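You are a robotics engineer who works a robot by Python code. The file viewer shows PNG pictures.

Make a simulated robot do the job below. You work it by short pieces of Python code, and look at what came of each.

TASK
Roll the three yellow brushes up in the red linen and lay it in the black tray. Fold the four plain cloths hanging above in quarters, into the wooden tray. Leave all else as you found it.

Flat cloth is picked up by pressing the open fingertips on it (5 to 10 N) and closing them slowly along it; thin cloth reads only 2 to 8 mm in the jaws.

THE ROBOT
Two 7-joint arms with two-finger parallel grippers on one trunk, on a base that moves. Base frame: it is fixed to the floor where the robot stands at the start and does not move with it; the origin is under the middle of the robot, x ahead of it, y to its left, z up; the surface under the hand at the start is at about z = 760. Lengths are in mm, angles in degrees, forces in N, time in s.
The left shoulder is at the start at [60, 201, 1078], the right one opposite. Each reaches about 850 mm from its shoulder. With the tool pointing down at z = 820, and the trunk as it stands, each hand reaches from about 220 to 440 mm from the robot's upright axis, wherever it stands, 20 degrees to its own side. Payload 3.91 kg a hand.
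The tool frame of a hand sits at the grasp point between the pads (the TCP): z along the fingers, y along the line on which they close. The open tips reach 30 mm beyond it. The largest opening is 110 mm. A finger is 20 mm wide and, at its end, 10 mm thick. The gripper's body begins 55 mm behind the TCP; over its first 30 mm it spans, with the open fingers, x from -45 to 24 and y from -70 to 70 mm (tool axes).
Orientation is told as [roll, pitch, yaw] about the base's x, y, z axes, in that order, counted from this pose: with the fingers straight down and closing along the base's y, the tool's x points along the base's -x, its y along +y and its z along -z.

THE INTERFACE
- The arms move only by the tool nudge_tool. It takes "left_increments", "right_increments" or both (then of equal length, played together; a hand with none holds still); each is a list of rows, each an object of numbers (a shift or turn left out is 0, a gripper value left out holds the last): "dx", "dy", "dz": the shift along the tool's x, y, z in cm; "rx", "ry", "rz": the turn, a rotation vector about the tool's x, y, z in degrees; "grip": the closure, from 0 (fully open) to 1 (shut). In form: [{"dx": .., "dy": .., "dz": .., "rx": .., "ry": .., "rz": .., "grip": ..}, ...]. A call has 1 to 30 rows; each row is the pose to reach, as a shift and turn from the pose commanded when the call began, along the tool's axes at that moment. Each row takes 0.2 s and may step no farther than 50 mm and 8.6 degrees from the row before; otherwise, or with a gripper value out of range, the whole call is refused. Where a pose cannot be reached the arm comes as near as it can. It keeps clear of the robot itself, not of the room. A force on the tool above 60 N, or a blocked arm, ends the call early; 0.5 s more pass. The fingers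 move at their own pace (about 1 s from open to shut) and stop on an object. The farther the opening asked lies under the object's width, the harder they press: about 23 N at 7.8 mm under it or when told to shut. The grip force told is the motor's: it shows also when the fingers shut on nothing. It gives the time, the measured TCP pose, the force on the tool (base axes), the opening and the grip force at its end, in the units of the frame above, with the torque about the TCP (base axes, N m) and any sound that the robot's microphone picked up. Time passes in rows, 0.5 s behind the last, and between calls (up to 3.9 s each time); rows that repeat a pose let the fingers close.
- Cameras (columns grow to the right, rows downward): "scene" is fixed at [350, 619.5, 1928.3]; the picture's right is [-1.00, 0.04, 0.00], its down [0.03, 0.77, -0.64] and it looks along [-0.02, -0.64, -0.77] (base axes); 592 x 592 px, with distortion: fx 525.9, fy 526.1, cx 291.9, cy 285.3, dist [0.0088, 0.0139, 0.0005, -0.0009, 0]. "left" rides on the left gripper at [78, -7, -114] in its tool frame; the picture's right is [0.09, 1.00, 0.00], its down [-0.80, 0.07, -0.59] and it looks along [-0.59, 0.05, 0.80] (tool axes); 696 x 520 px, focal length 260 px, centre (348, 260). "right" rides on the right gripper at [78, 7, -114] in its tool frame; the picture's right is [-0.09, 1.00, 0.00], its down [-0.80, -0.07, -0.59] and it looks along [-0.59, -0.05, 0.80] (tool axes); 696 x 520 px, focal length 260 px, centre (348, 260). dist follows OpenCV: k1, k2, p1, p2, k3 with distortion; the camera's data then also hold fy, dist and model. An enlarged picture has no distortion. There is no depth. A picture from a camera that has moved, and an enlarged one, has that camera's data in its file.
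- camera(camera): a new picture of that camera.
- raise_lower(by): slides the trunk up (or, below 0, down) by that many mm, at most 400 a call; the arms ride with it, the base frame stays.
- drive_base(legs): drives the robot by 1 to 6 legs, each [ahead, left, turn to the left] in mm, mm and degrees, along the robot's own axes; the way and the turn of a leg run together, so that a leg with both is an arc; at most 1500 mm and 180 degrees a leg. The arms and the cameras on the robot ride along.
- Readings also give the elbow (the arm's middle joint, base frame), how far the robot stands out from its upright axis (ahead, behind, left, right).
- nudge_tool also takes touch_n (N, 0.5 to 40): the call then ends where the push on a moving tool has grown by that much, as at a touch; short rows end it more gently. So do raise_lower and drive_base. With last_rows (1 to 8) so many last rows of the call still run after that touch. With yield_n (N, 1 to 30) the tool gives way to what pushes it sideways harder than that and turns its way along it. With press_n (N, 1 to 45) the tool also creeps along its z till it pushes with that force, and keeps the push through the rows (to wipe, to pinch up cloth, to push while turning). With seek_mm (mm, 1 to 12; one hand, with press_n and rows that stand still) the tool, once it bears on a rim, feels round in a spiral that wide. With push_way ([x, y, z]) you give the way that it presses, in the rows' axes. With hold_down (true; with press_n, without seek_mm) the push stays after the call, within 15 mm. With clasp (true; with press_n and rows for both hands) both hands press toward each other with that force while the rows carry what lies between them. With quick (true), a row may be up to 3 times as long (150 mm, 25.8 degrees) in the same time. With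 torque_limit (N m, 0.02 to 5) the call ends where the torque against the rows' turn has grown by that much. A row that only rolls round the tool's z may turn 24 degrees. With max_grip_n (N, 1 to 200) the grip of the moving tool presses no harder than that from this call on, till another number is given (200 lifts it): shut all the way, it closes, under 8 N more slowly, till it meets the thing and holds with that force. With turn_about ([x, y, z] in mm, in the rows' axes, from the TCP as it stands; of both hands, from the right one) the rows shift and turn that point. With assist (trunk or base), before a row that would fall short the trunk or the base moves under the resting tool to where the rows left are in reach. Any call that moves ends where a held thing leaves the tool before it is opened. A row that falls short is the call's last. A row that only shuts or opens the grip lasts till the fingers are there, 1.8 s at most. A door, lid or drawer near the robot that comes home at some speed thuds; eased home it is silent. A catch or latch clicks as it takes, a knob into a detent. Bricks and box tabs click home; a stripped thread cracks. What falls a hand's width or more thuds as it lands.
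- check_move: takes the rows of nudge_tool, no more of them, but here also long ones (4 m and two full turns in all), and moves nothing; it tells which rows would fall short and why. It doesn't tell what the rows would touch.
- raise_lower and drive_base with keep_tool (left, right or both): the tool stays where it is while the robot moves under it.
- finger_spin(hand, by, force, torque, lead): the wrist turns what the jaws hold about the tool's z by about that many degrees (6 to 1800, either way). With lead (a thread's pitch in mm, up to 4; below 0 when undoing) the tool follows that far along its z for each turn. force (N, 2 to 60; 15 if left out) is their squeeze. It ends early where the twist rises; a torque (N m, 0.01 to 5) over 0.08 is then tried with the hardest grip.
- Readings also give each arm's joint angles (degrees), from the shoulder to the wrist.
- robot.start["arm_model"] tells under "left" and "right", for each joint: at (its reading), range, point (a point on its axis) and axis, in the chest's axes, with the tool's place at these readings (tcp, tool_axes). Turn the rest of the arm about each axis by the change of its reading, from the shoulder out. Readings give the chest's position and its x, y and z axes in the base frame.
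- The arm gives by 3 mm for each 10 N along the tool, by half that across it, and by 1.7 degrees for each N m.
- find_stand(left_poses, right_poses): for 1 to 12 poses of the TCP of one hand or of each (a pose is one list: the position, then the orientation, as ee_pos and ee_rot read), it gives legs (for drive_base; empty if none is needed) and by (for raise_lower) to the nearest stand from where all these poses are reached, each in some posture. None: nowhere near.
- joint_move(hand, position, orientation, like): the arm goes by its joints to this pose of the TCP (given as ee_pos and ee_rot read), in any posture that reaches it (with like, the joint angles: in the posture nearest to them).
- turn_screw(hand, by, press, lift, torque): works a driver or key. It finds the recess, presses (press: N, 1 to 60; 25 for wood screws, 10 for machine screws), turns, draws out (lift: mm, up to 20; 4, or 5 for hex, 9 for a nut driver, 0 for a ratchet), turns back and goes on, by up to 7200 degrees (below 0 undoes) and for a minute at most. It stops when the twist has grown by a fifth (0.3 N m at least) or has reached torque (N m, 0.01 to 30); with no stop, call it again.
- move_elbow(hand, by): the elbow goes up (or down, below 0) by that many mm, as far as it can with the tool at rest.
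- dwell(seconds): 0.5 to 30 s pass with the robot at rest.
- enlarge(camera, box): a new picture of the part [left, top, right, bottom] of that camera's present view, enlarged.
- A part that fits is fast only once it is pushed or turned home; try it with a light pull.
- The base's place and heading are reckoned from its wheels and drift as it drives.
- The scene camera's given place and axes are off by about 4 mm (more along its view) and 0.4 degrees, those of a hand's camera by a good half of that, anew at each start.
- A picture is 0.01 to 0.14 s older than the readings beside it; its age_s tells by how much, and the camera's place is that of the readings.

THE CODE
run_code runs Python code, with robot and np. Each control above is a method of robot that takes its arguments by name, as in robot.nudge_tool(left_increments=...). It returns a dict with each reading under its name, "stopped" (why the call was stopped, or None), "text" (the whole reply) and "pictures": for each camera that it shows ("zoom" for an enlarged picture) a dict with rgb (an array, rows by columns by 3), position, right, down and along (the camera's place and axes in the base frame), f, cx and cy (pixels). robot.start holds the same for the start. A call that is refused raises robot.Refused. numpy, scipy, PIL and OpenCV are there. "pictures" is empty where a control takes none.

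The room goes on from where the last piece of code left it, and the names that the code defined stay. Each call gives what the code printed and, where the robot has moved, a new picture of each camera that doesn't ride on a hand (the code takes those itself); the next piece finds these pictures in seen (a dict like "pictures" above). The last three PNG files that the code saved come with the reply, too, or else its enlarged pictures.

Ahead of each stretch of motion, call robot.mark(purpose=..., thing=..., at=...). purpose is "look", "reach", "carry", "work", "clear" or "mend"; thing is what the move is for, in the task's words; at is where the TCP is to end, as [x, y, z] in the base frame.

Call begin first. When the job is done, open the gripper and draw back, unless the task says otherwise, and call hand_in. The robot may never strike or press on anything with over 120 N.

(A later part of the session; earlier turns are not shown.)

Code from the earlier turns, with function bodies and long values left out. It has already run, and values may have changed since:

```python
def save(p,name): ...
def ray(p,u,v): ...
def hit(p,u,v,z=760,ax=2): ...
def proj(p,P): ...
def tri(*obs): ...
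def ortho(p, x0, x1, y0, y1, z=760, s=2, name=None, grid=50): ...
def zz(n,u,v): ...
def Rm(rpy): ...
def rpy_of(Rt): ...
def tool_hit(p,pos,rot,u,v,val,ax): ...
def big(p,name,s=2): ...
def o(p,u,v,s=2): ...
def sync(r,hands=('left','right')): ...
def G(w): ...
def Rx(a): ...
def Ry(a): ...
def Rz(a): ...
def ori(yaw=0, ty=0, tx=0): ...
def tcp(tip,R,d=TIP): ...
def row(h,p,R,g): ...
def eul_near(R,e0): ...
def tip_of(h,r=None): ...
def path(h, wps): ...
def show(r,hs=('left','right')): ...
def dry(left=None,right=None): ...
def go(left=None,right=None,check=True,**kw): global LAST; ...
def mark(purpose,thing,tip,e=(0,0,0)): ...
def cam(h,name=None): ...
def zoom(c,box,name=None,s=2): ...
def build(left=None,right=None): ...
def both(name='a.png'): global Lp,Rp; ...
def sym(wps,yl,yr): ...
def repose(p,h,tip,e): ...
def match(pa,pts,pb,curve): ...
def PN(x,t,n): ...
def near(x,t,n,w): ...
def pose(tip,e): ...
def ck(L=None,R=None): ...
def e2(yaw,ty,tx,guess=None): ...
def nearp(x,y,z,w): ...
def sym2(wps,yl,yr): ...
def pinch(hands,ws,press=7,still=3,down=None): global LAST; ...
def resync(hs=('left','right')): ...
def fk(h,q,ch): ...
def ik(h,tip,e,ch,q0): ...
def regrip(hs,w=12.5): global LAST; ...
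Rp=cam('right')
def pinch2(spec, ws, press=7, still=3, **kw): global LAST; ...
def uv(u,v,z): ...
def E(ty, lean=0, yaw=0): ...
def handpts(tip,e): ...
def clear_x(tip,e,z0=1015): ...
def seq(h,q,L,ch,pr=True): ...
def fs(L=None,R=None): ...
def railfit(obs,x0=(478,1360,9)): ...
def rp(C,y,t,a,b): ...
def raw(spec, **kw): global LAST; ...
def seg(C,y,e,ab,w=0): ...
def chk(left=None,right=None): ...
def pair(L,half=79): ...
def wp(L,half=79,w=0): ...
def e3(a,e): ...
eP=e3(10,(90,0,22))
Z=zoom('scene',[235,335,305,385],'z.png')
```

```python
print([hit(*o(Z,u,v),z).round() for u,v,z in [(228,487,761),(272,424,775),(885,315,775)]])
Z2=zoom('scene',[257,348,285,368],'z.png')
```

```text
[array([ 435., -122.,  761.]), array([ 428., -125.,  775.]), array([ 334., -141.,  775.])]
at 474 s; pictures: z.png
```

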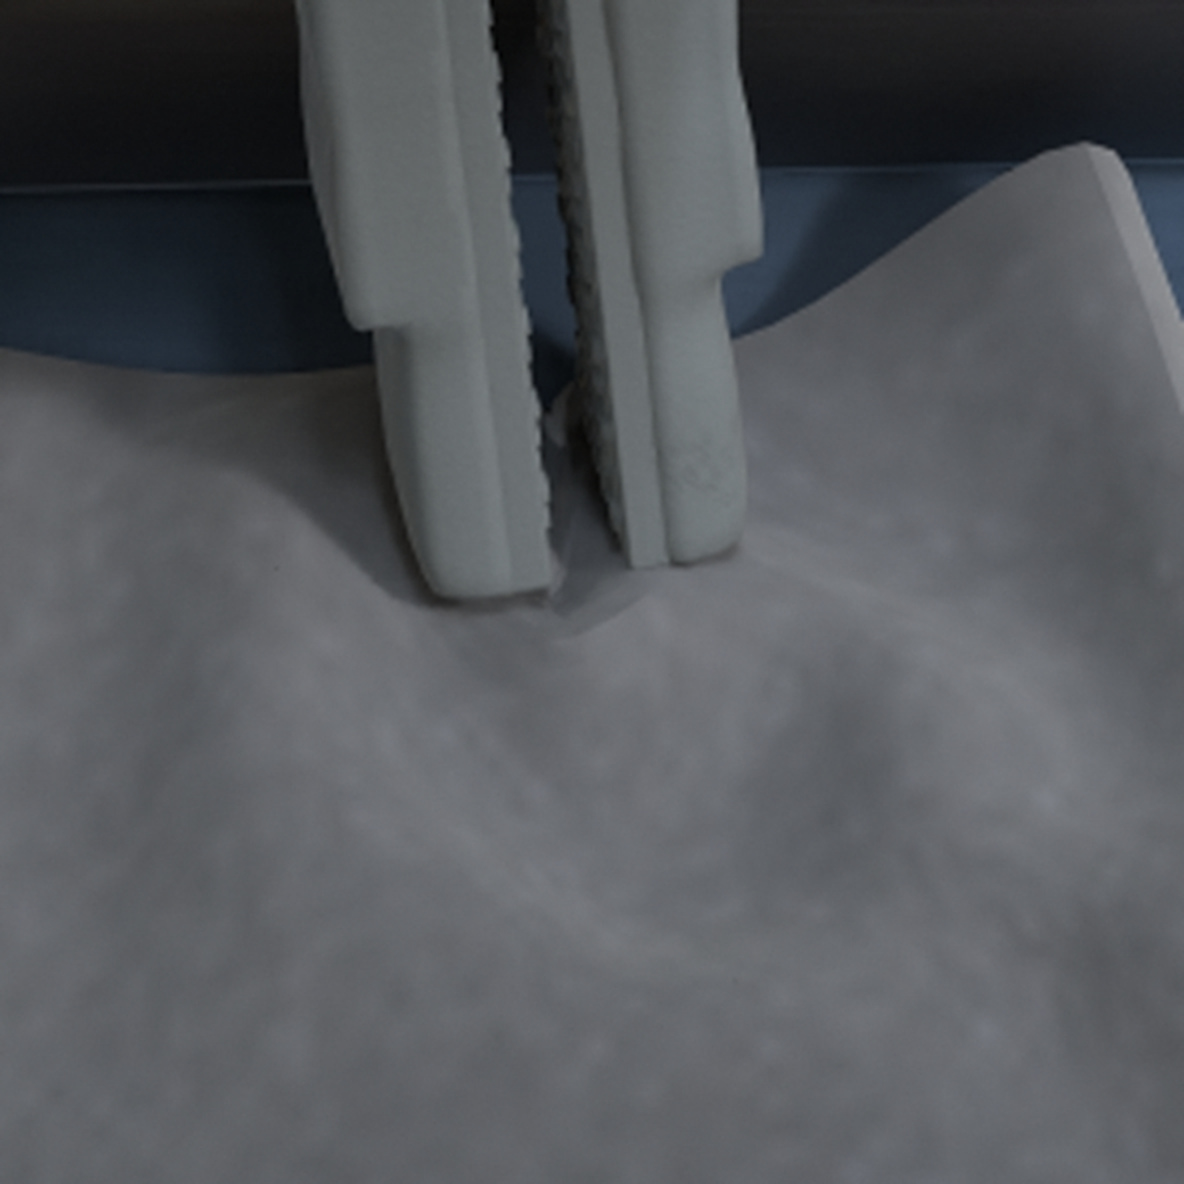

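```python
mark('work','grey cloth',(380,-330,1040),(180,-15,0))
r=go(right=[(7,(377,-100,820),eP,0)])
resync(('right',))
ZR=zoom('right',[240,130,460,295],'zr.png'); Z=zoom('scene',[235,320,315,400],'z.png'); both('a.png')
```

```text
right: tip [ 376.4 -101.   819. ] eul [99.1  3.8 21.6] F [ 0.1 -0.1  0. ] w 2.0 gf 23.3 elb [ 265. -332. 1284.] q [ 14  58  15 101 -25  29 -82]
t 476.0 stopped: None chest z 1137.6
  >> ["right joints allow a turn about the tool's z of: [320.0, -120.0]", 'stops so far: 1']
at 477 s; pictures: scene, zr.png, z.png, a.png
```

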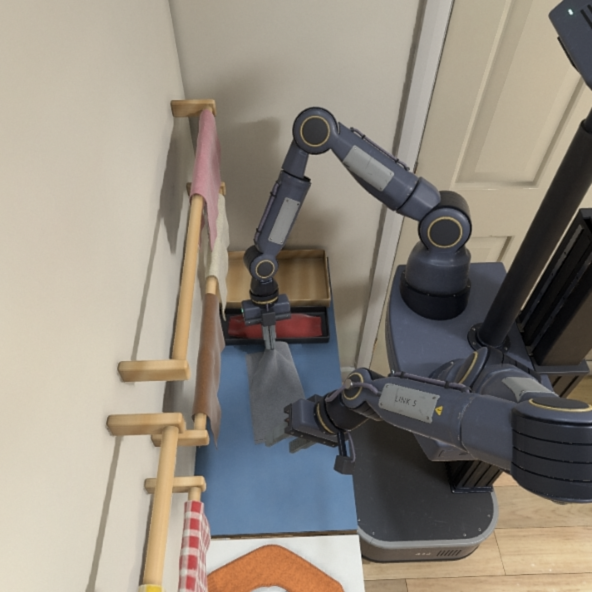

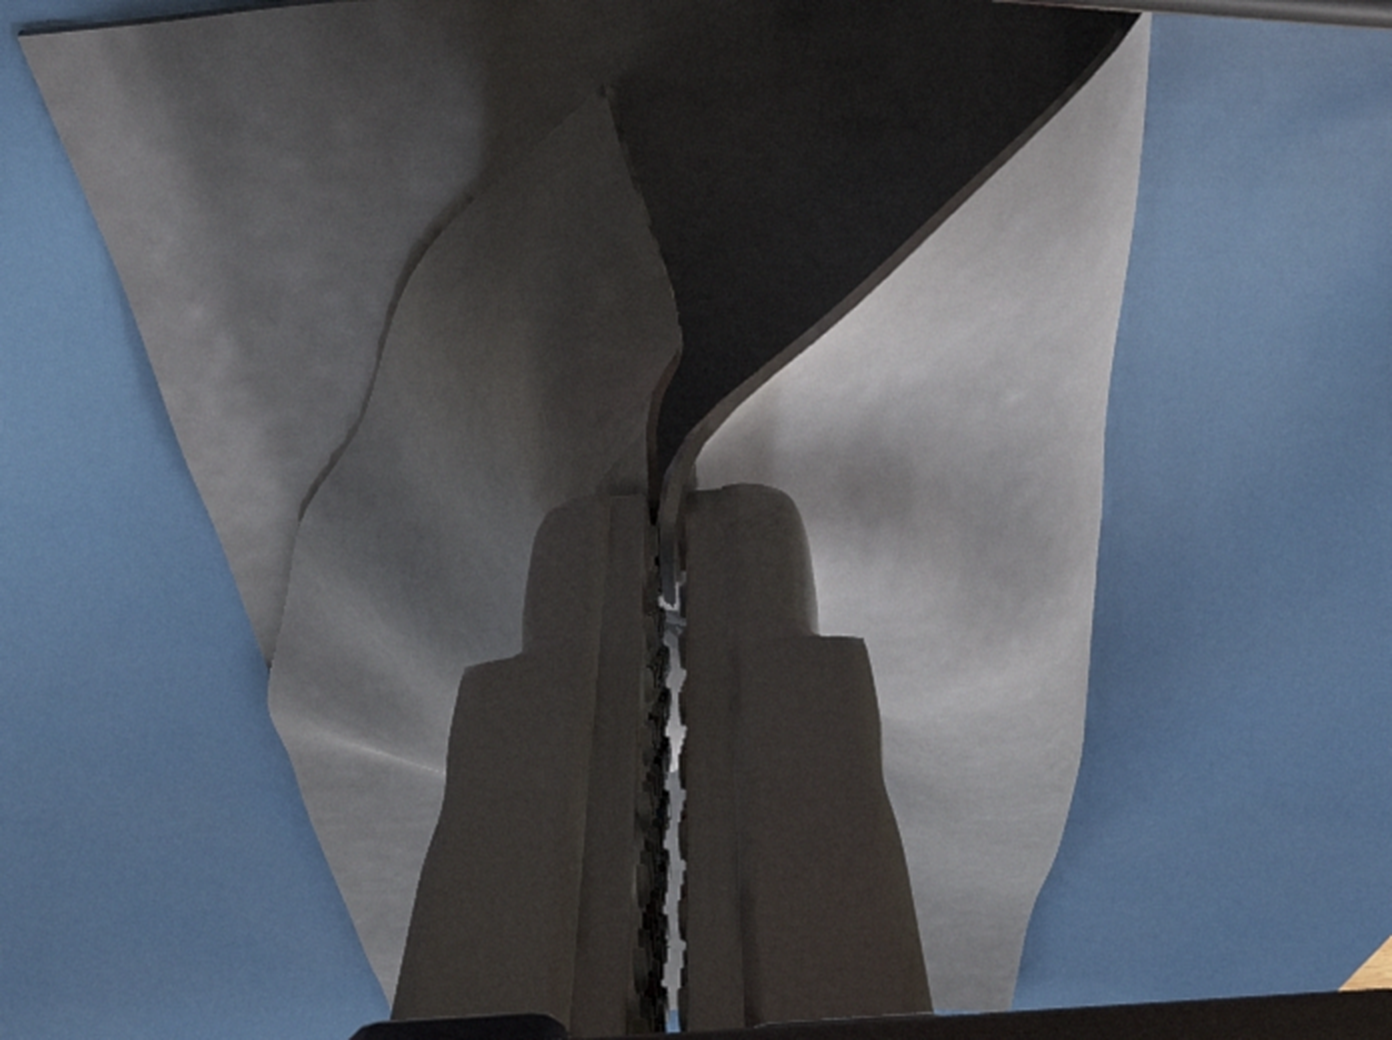

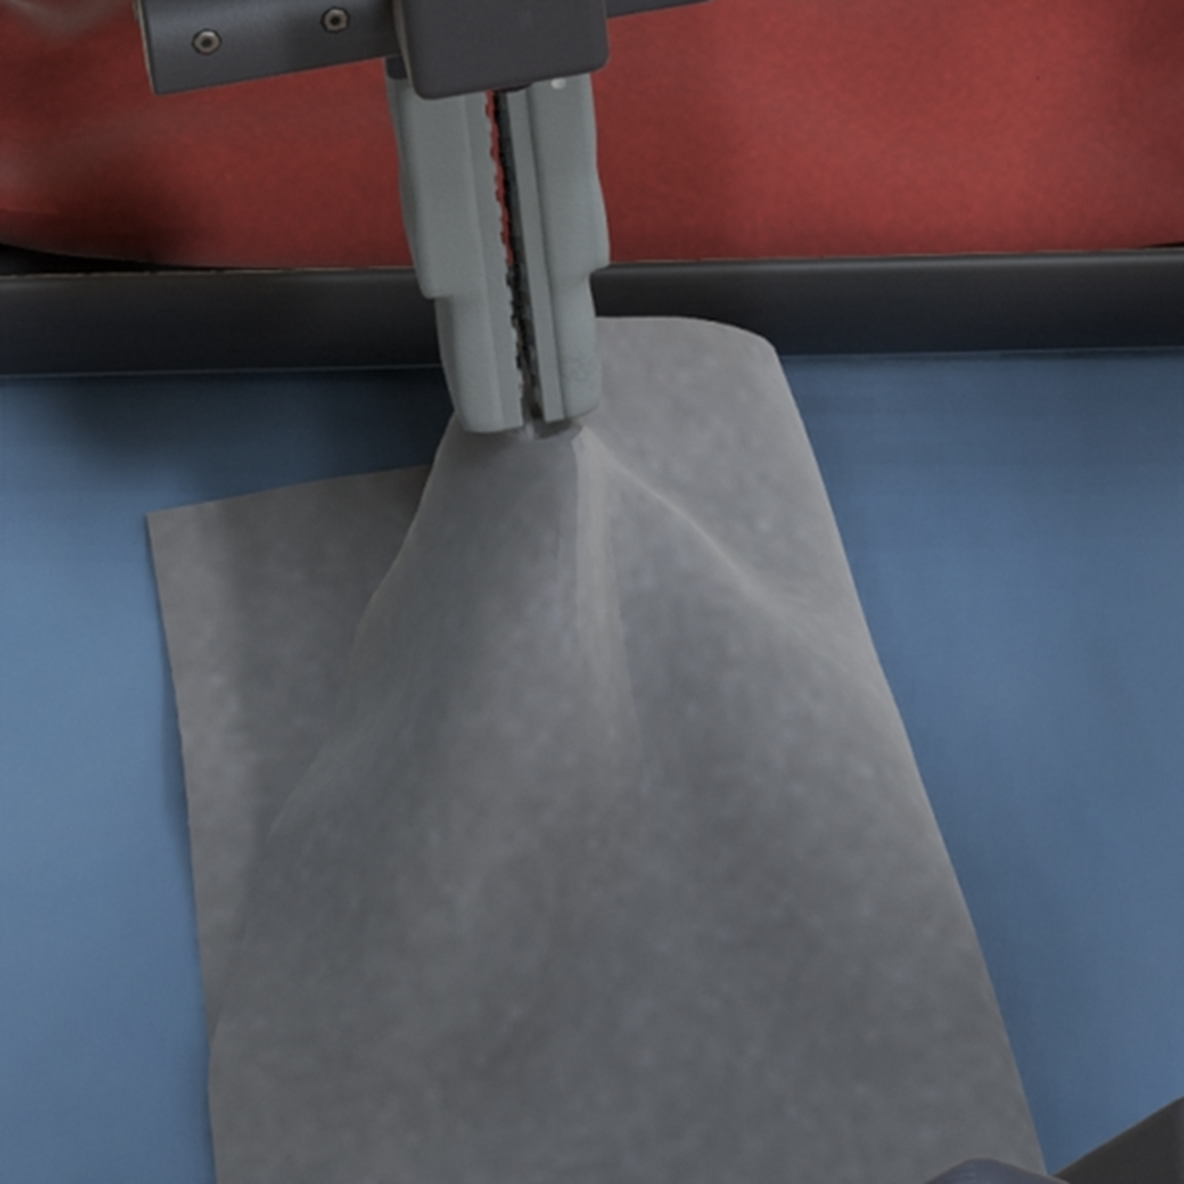

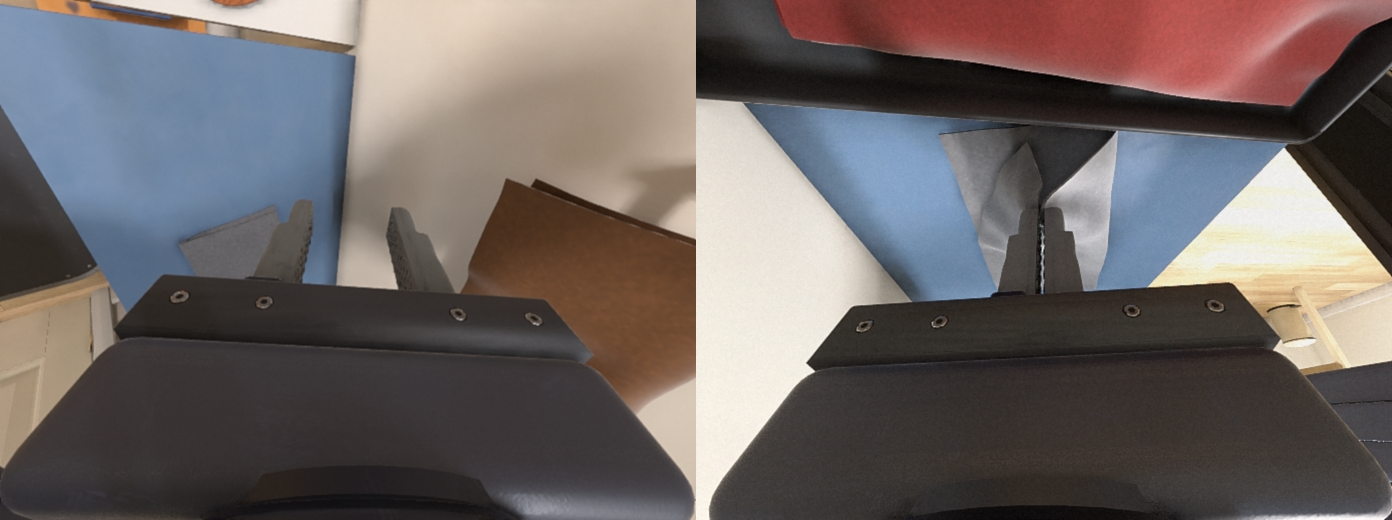

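```python
mark('mend','grey cloth',(378,-110,770),eP)
r=go(right=[(4,(402,-100,815),eP,0),(6,(374,-110,775),eP,0),(2,(374,-110,768),eP,0),(4,None,None,44),(3,(372,-112,795),eP,44)])
Z=zoom('scene',[230,335,320,460],'z.png')
```

```text
right: tip [ 371.8 -112.3  795.9] eul [99.4  3.7 22. ] F [-0.1 -0.2  0.1] w 44.2 gf 0.1 elb [ 268. -341. 1267.] q [ 17  60  15 101 -26  26 -84]
t 481.4 stopped: None chest z 1137.6
  >> ["right joints allow a turn about the tool's z of: [330.0, -120.0]", 'stops so far: 1']
at 481 s; pictures: scene, z.png
```

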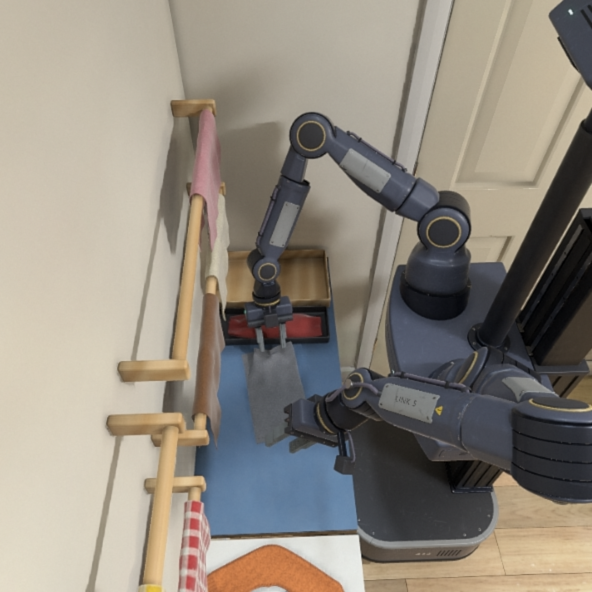

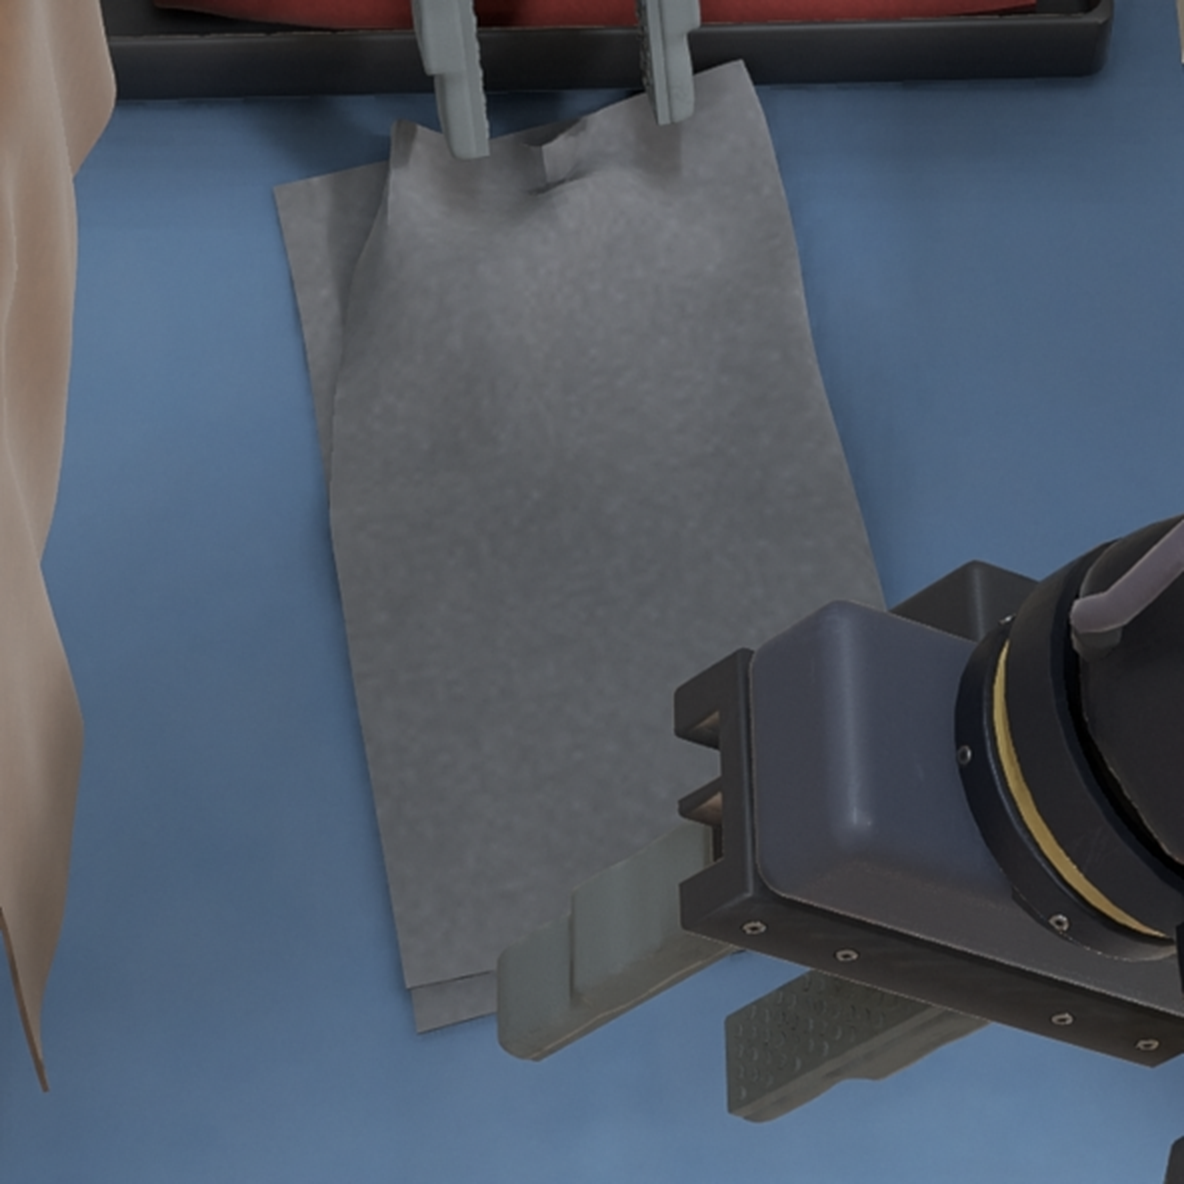

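```python
ZL=zoom('left',[160,180,310,290],'zl.png')
print([hit(*o(Z,u,v),z).round() for u,v,z in [(274,188,761),(742,60,772),(406,989,763),(418,1032,761),(810,360,766),(884,605,766),(335,560,762)]])
ortho(Z,260,480,-170,170,z=764,s=3,grid=25,name='o.png');
```

```text
[array([ 453., -120.,  761.]), array([ 324., -150.,  772.]), array([416., 112., 763.]), array([413., 122., 761.]), array([309., -58., 766.]), array([293.,  15., 766.]), array([435.,  -5., 762.])]
at 481 s; pictures: zl.png, o.png
```

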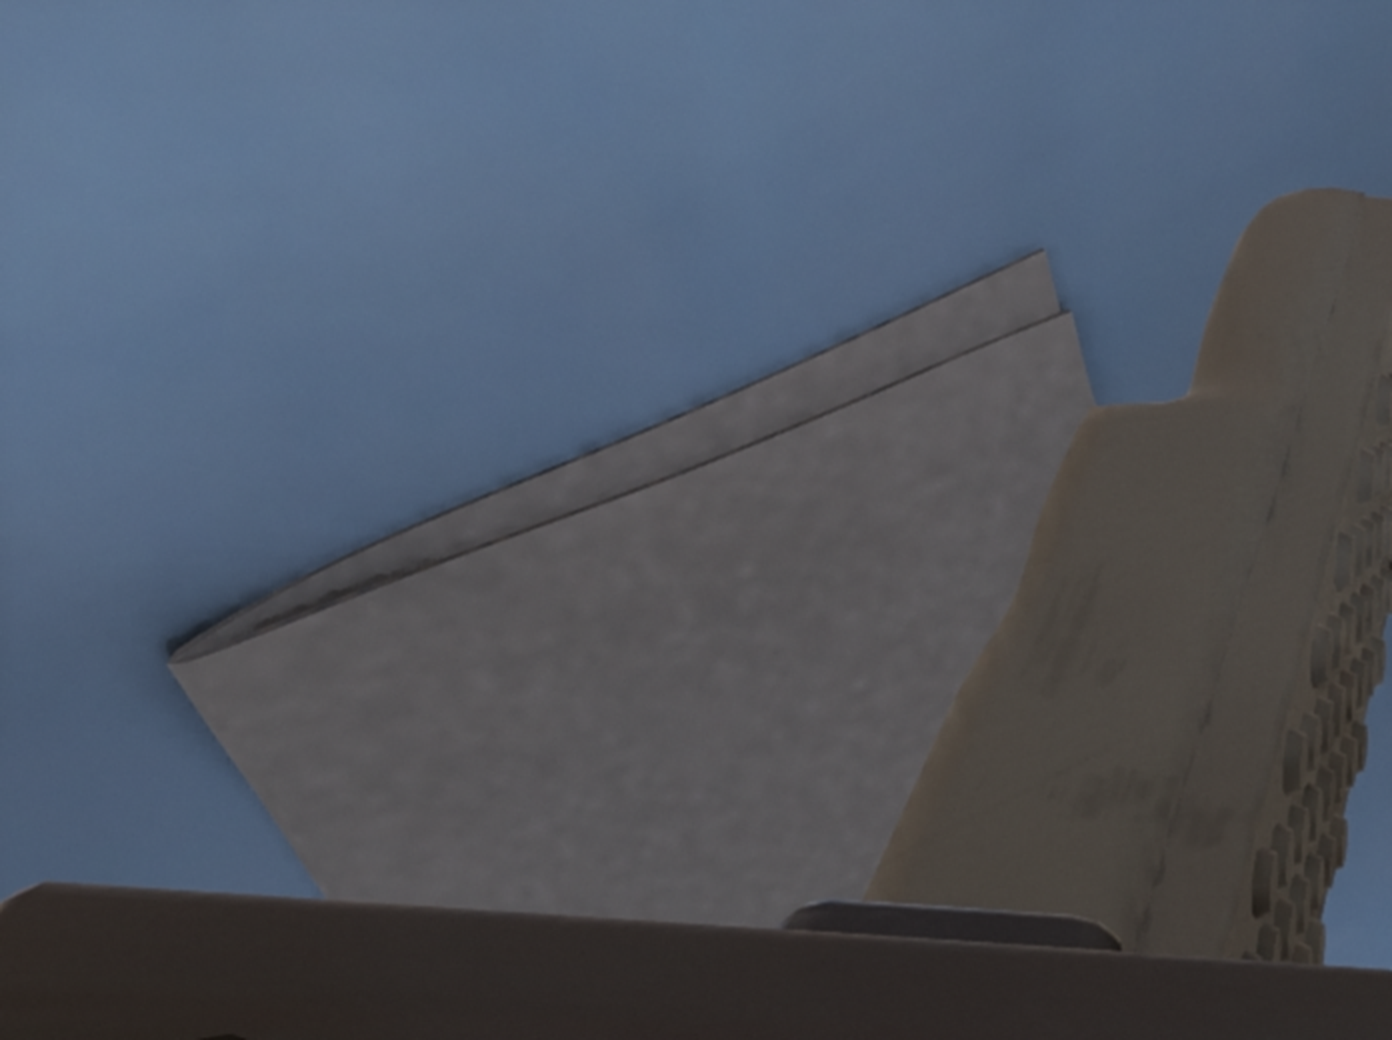

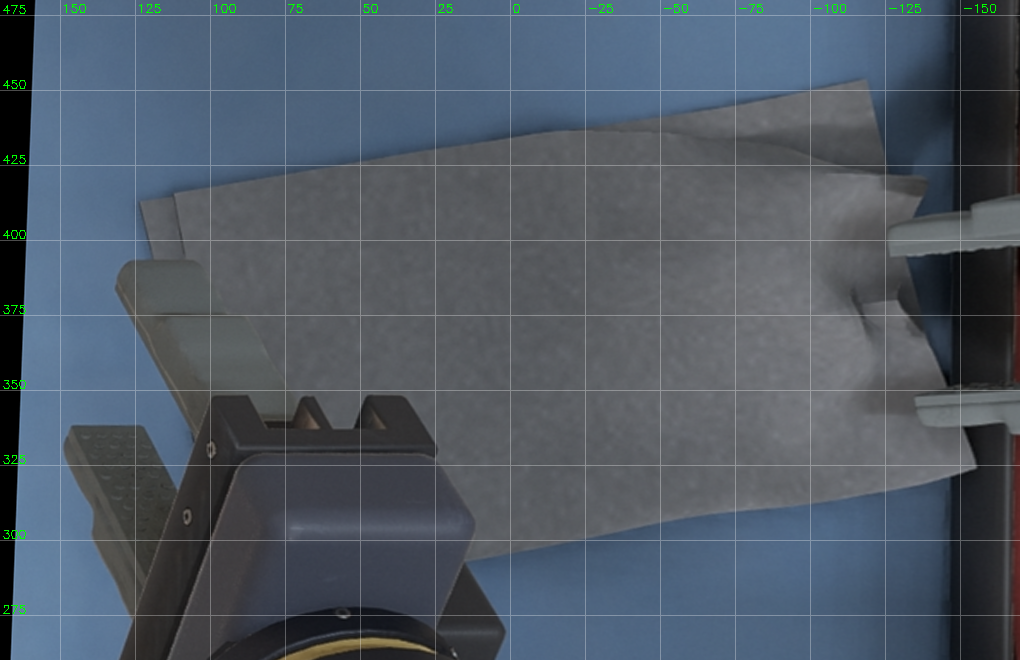

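```python
print(hit(*o(ZL,170,660),765),hit(*o(ZL,1044,249),761))
mark('work','grey cloth',(315,-22,763),(10,0,0))
r=go(right=[(3,(365,-100,805),(90,3,18),50),(12,(316,-22,790),(10,0,0),78),(4,(315,-22,766),(10,0,0),78)])
r=pinch2({'right':(0,0,0)},[72,65,58,51,44,37,30,24,18,14,14],press=7,still=3)
both('a.png'); Z=zoom('scene',[230,335,330,460],'z.png')
```

```text
[278.3  96.6 765. ] [413.3 128.  761. ]
right: tip [314.9 -22.  767.1] eul [10.2  0.   0.1] F [ 0.1 -0.4 -0.1] w 79.2 gf 0.0 elb [ 238.  -47. 1305.] q [-39  72 -22 105  14  15   6]
t 486.3 stopped: None chest z 1137.6
  >> ["right joints allow a turn about the tool's z of: [210.0, -250.0]", 'stops so far: 1']
right: tip [315.3 -20.2 762.7] eul [10.4 -0.2  0.5] F [0.8 1.6 6.7] w 14.3 gf 2.0 elb [ 241.  -48. 1301.] q [-39  73 -21 105  14  14   6]
t 491.3 stopped: None chest z 1137.6
  >> ['left_mean force: [-0.09, 0.06, 0.15]', 'right_mean force: [-0.09, 0.16, 6.27]', "right joints allow a turn about the tool's z of: [210.0, -250.0]", 'stops so far: 1']
at 491 s; pictures: scene, a.png, z.png
```

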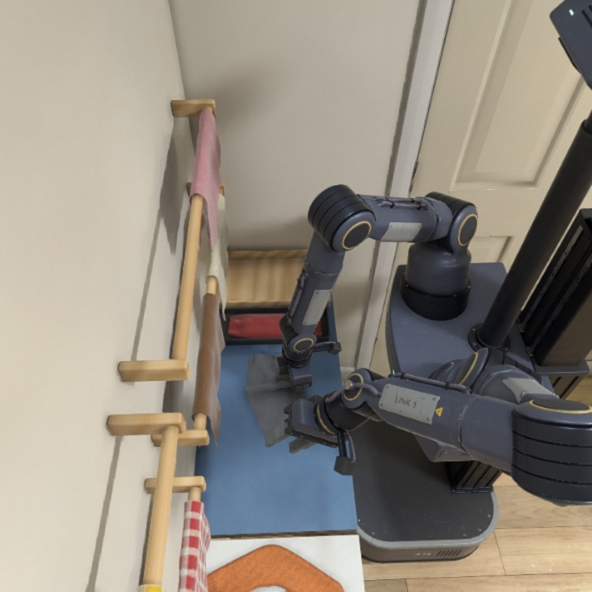

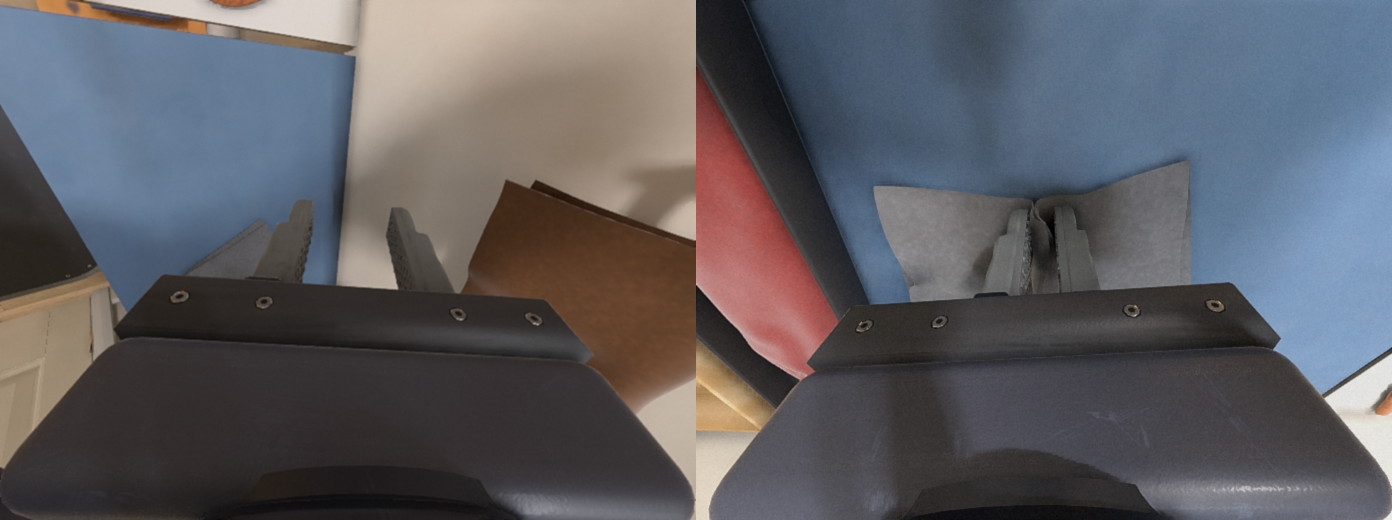

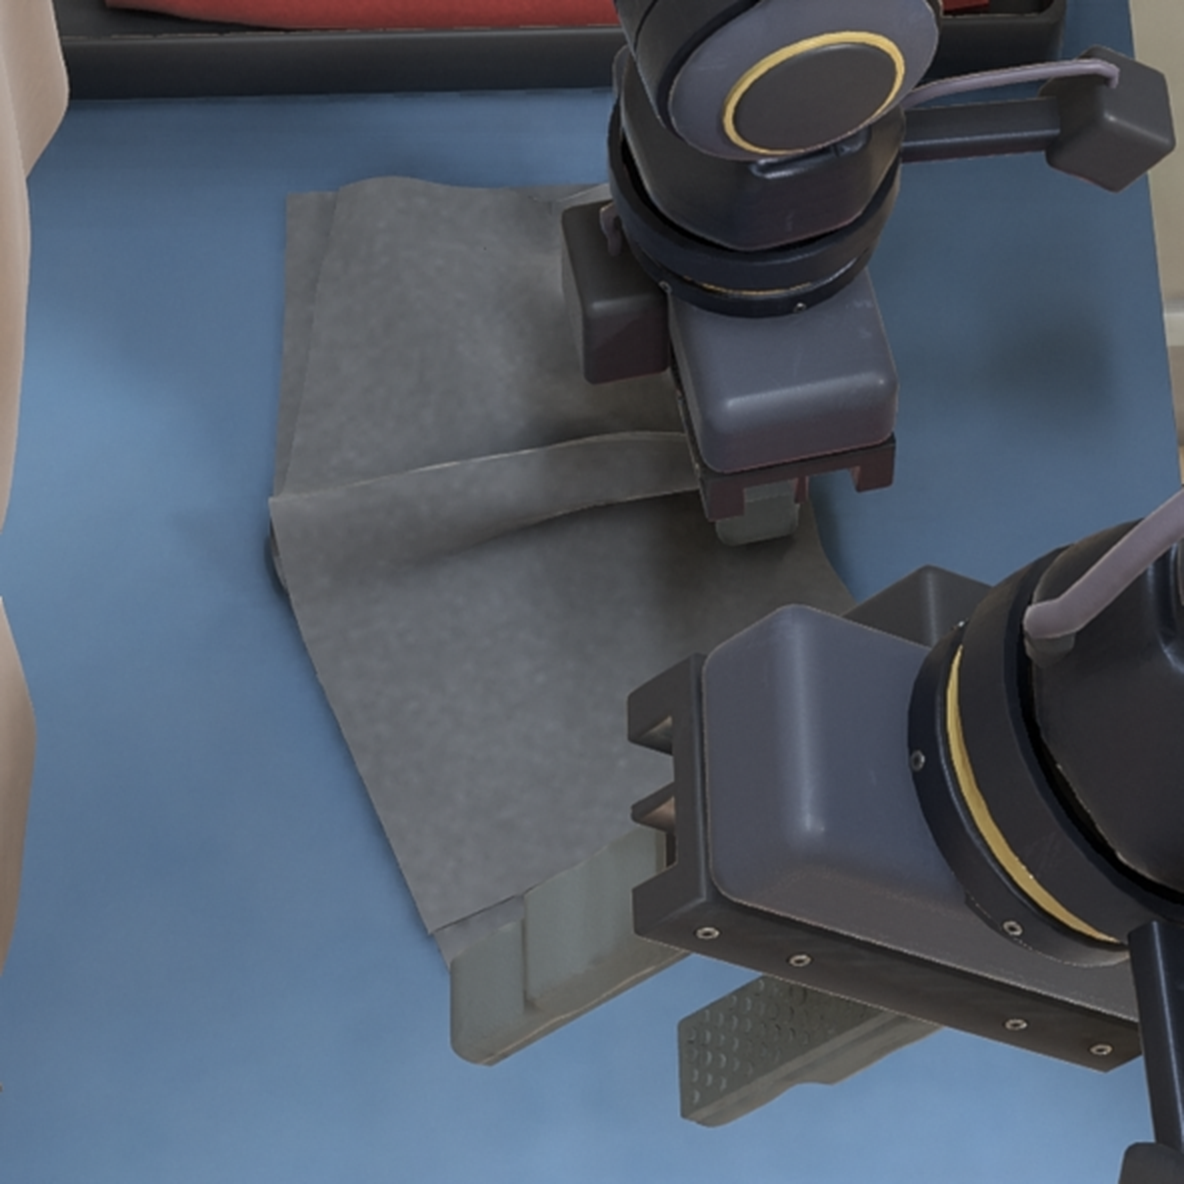

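```python
ZR=zoom('right',[270,170,430,290],'zr.png')
Z2=zoom('scene',[236,368,300,410],'z.png')
print([hit(*o(Z,u,v),z).round() for u,v,z in [(287,194,761),(340,187,763),(431,932,763),(450,968,761),(272,498,775),(288,590,762),(500,455,783),(640,430,790),(520,527,763)]])
```

```text
[array([ 437., -117.,  761.]), array([ 422., -118.,  763.]), array([398.,  98., 763.]), array([393., 107., 761.]), array([438., -16., 775.]), array([435.,   3., 762.]), array([379., -22., 783.]), array([343., -24., 790.]), array([374., -12., 763.])]
at 491 s; pictures: zr.png, z.png
```

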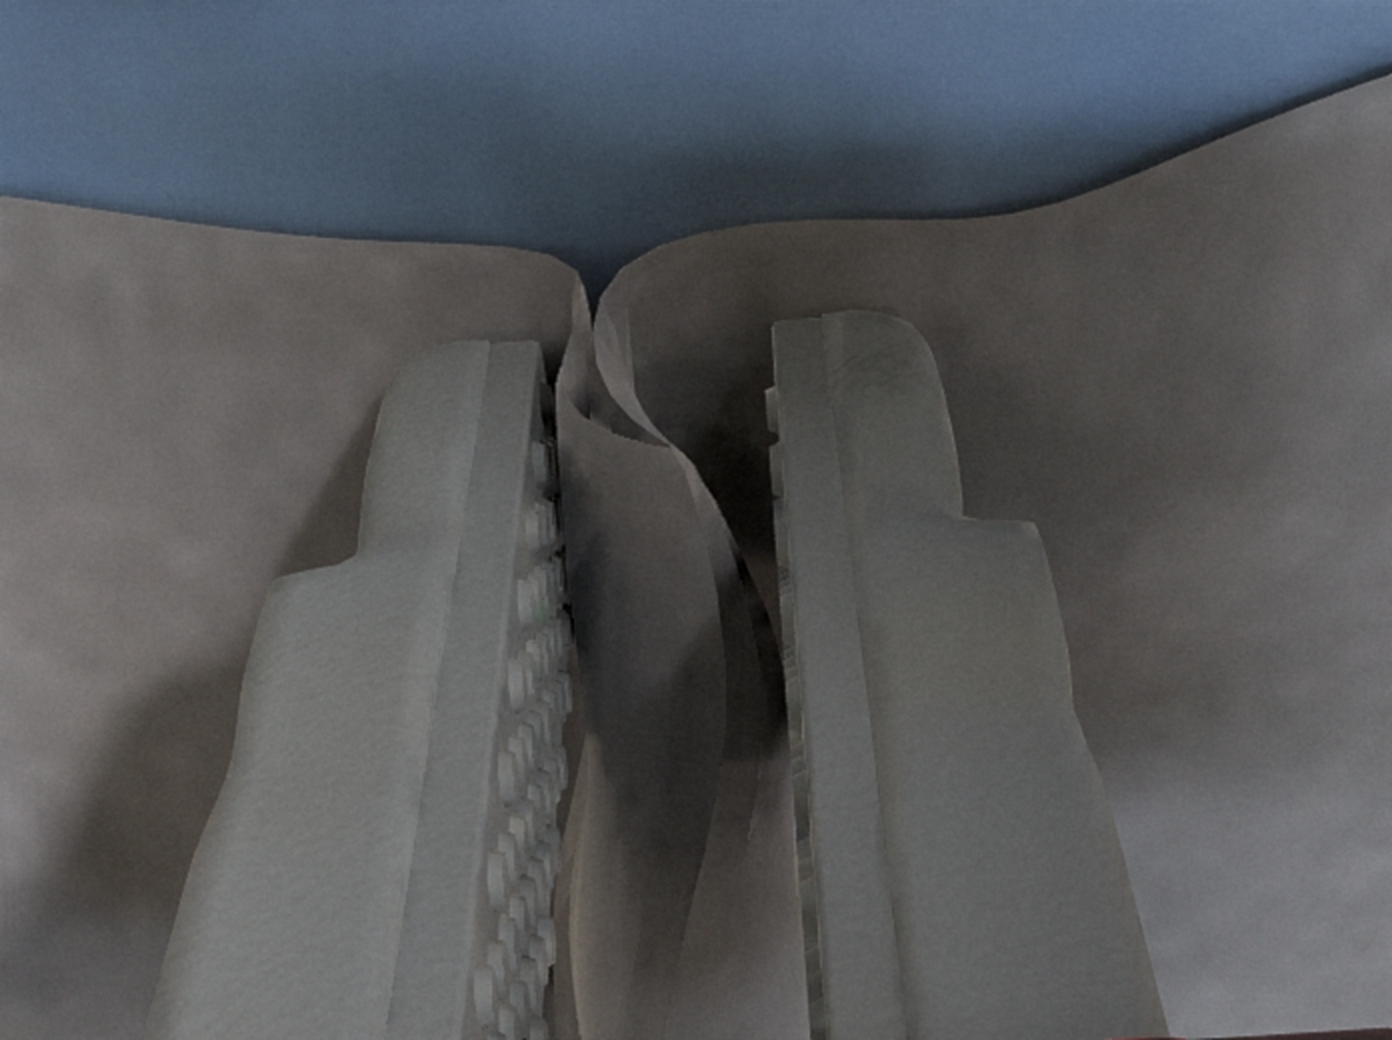

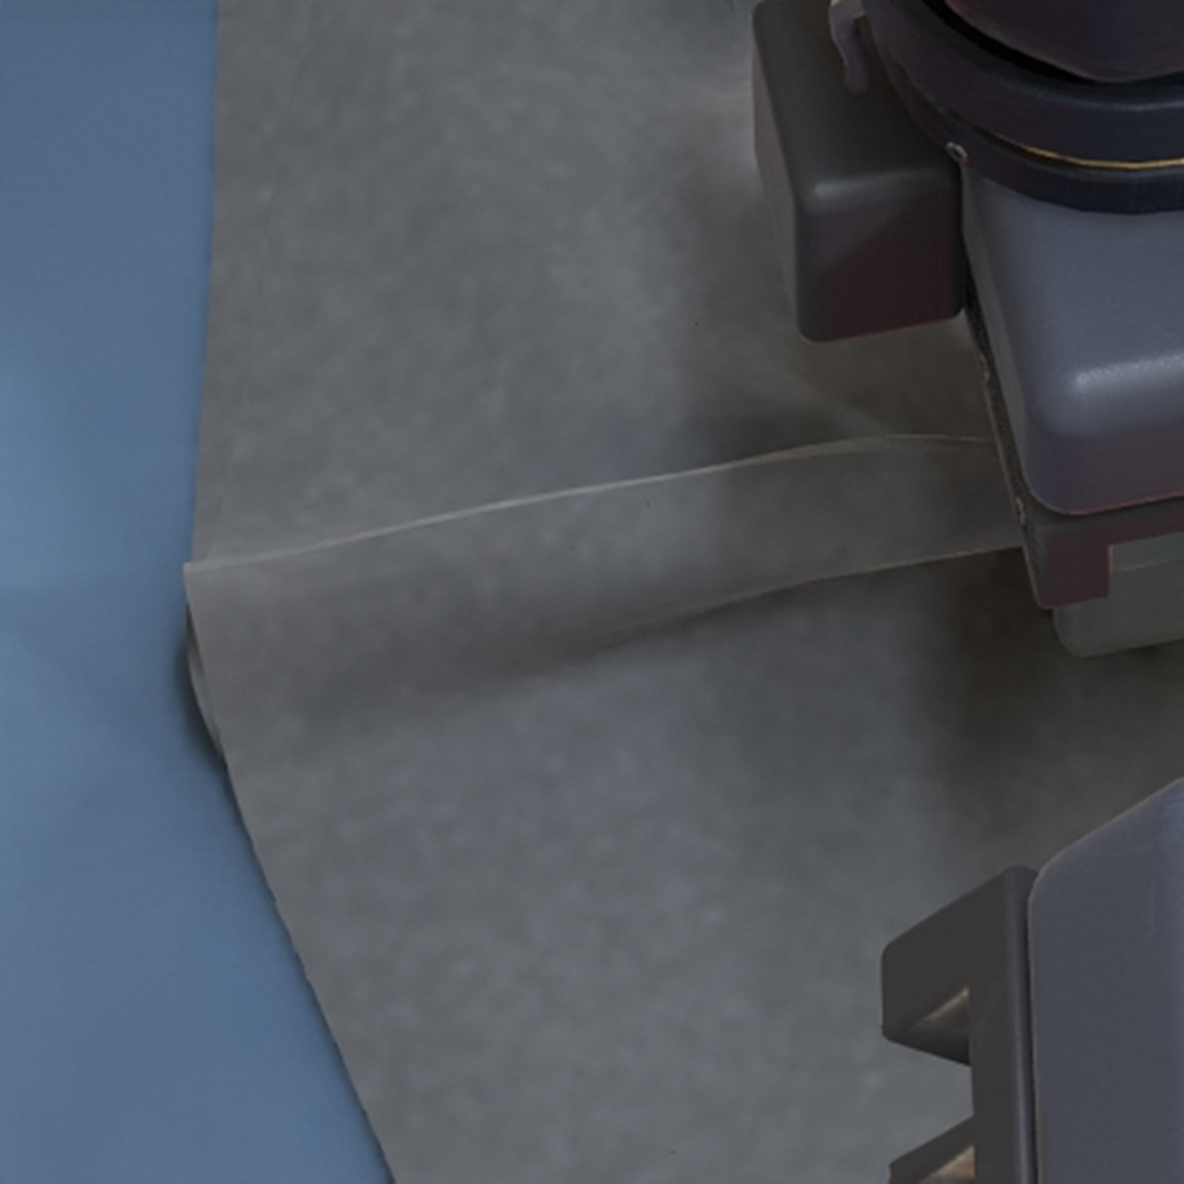

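```python
r=go(right=[(2,(316,-21,767),(10,0,0),30),(6,(374,-14,766),(8,0,0),34)])
resync(('right',))
ZR=zoom('right',[250,130,450,290],'zr.png'); Z=zoom('scene',[230,335,330,460],'z.png')
```

```text
right: tip [372.6 -16.2 765. ] eul [ 7.8  0.3 -0.5] F [ 0.1 -0.4  0.1] w 33.3 gf 0.1 elb [ 250.  -47. 1286.] q [-37  75 -24  93  14  24   7]
t 493.4 stopped: None chest z 1137.6
  >> ["right joints allow a turn about the tool's z of: [200.0, -240.0]", 'stops so far: 1']
at 493 s; pictures: scene, zr.png, z.png
```

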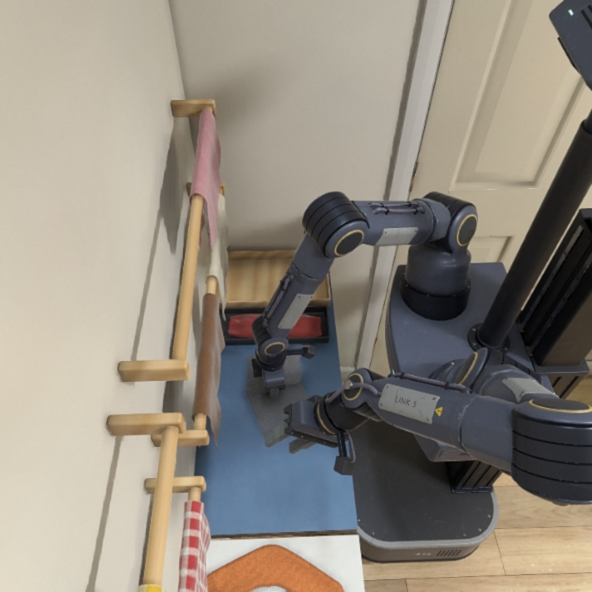

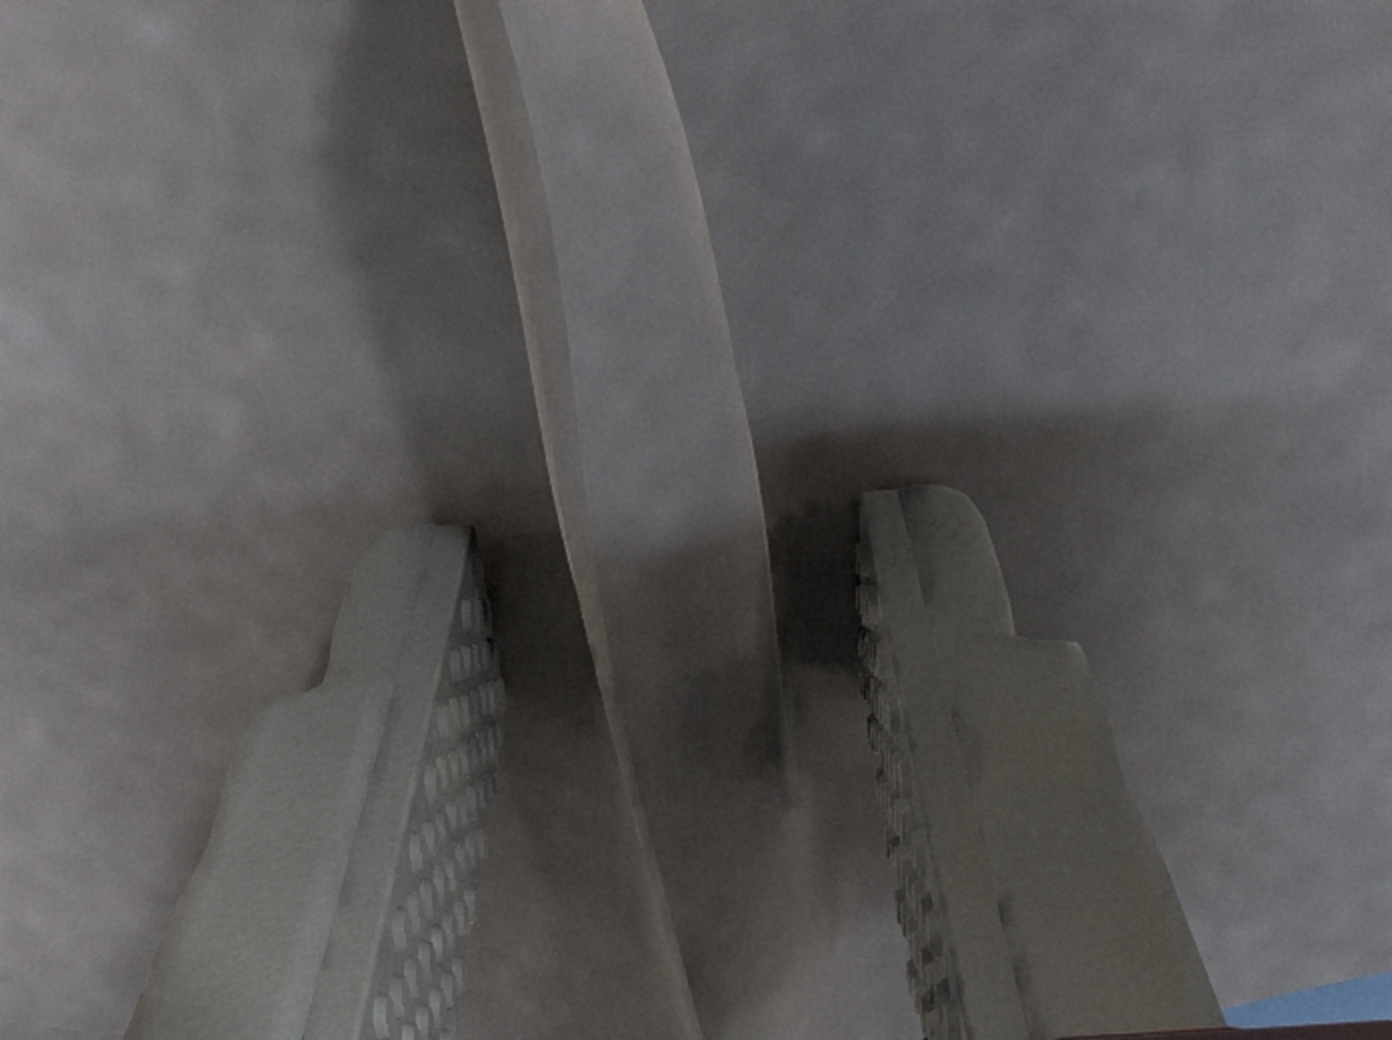

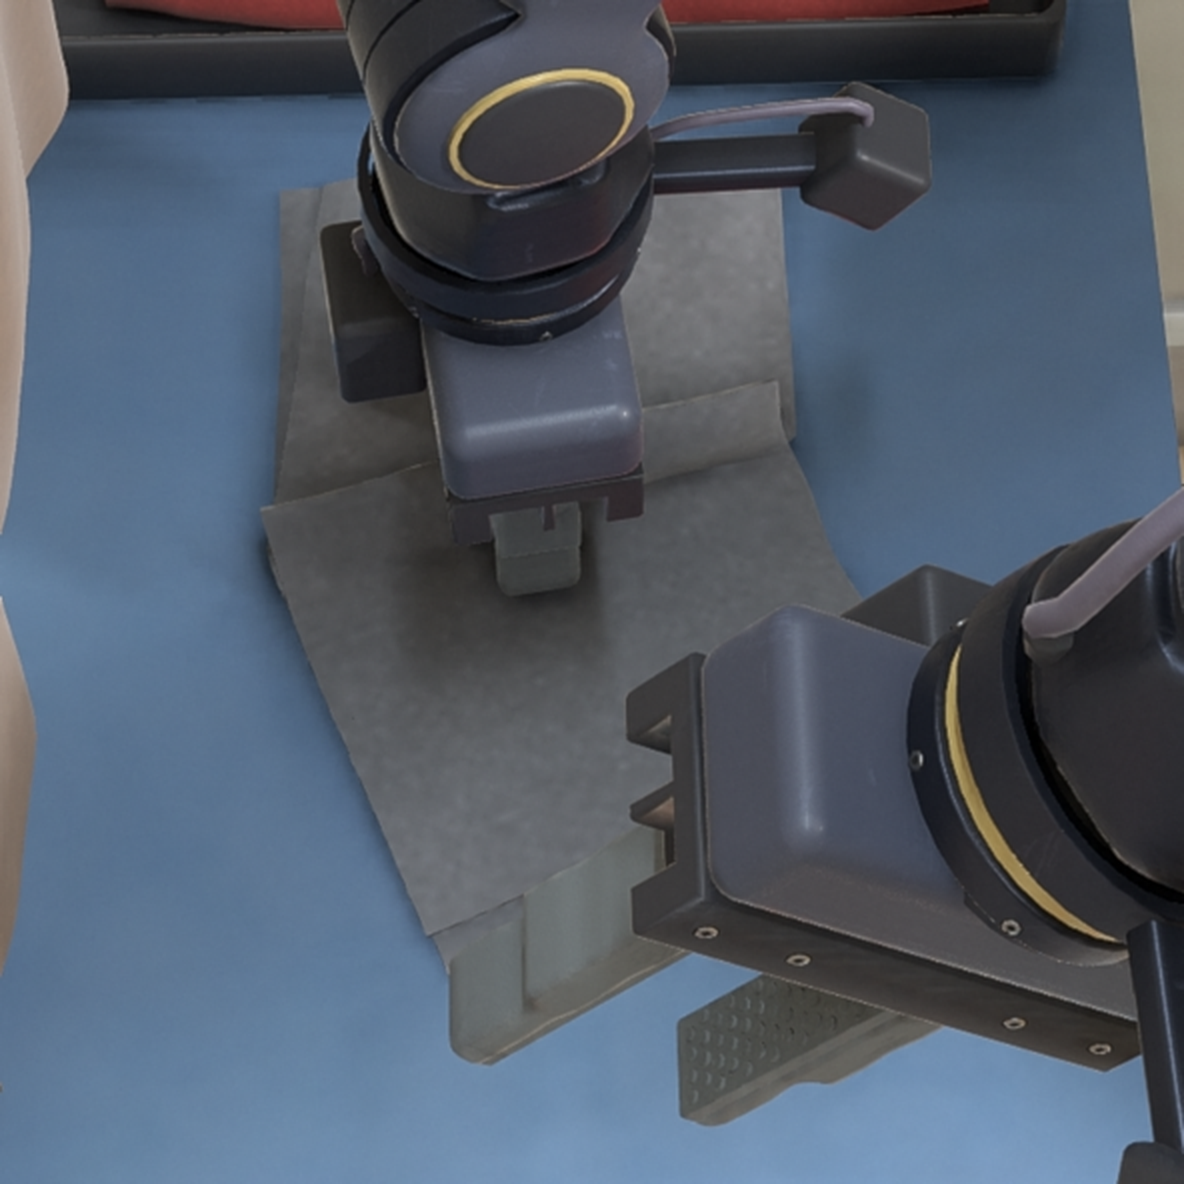

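```python
e=(9,0,0)
r=go(right=[(3,(373,-15.5,764.5),e,16),(2,None,None,0),(7,(370,-16,815),e,0)])
both('a.png'); Z=zoom('scene',[230,335,330,460],'z.png')
```

```text
right: tip [370.1 -15.5 815.2] eul [ 9.1 -0.1  0. ] F [ 0.3 -0.1 -0.2] w 3.4 gf 20.5 elb [ 228.  -57. 1327.] q [-40  68 -25  97  12  28   7]
t 501.8 stopped: None chest z 1137.6
  >> ["right joints allow a turn about the tool's z of: [200.0, -240.0]", 'stops so far: 1']
at 502 s; pictures: scene, a.png, z.png
```

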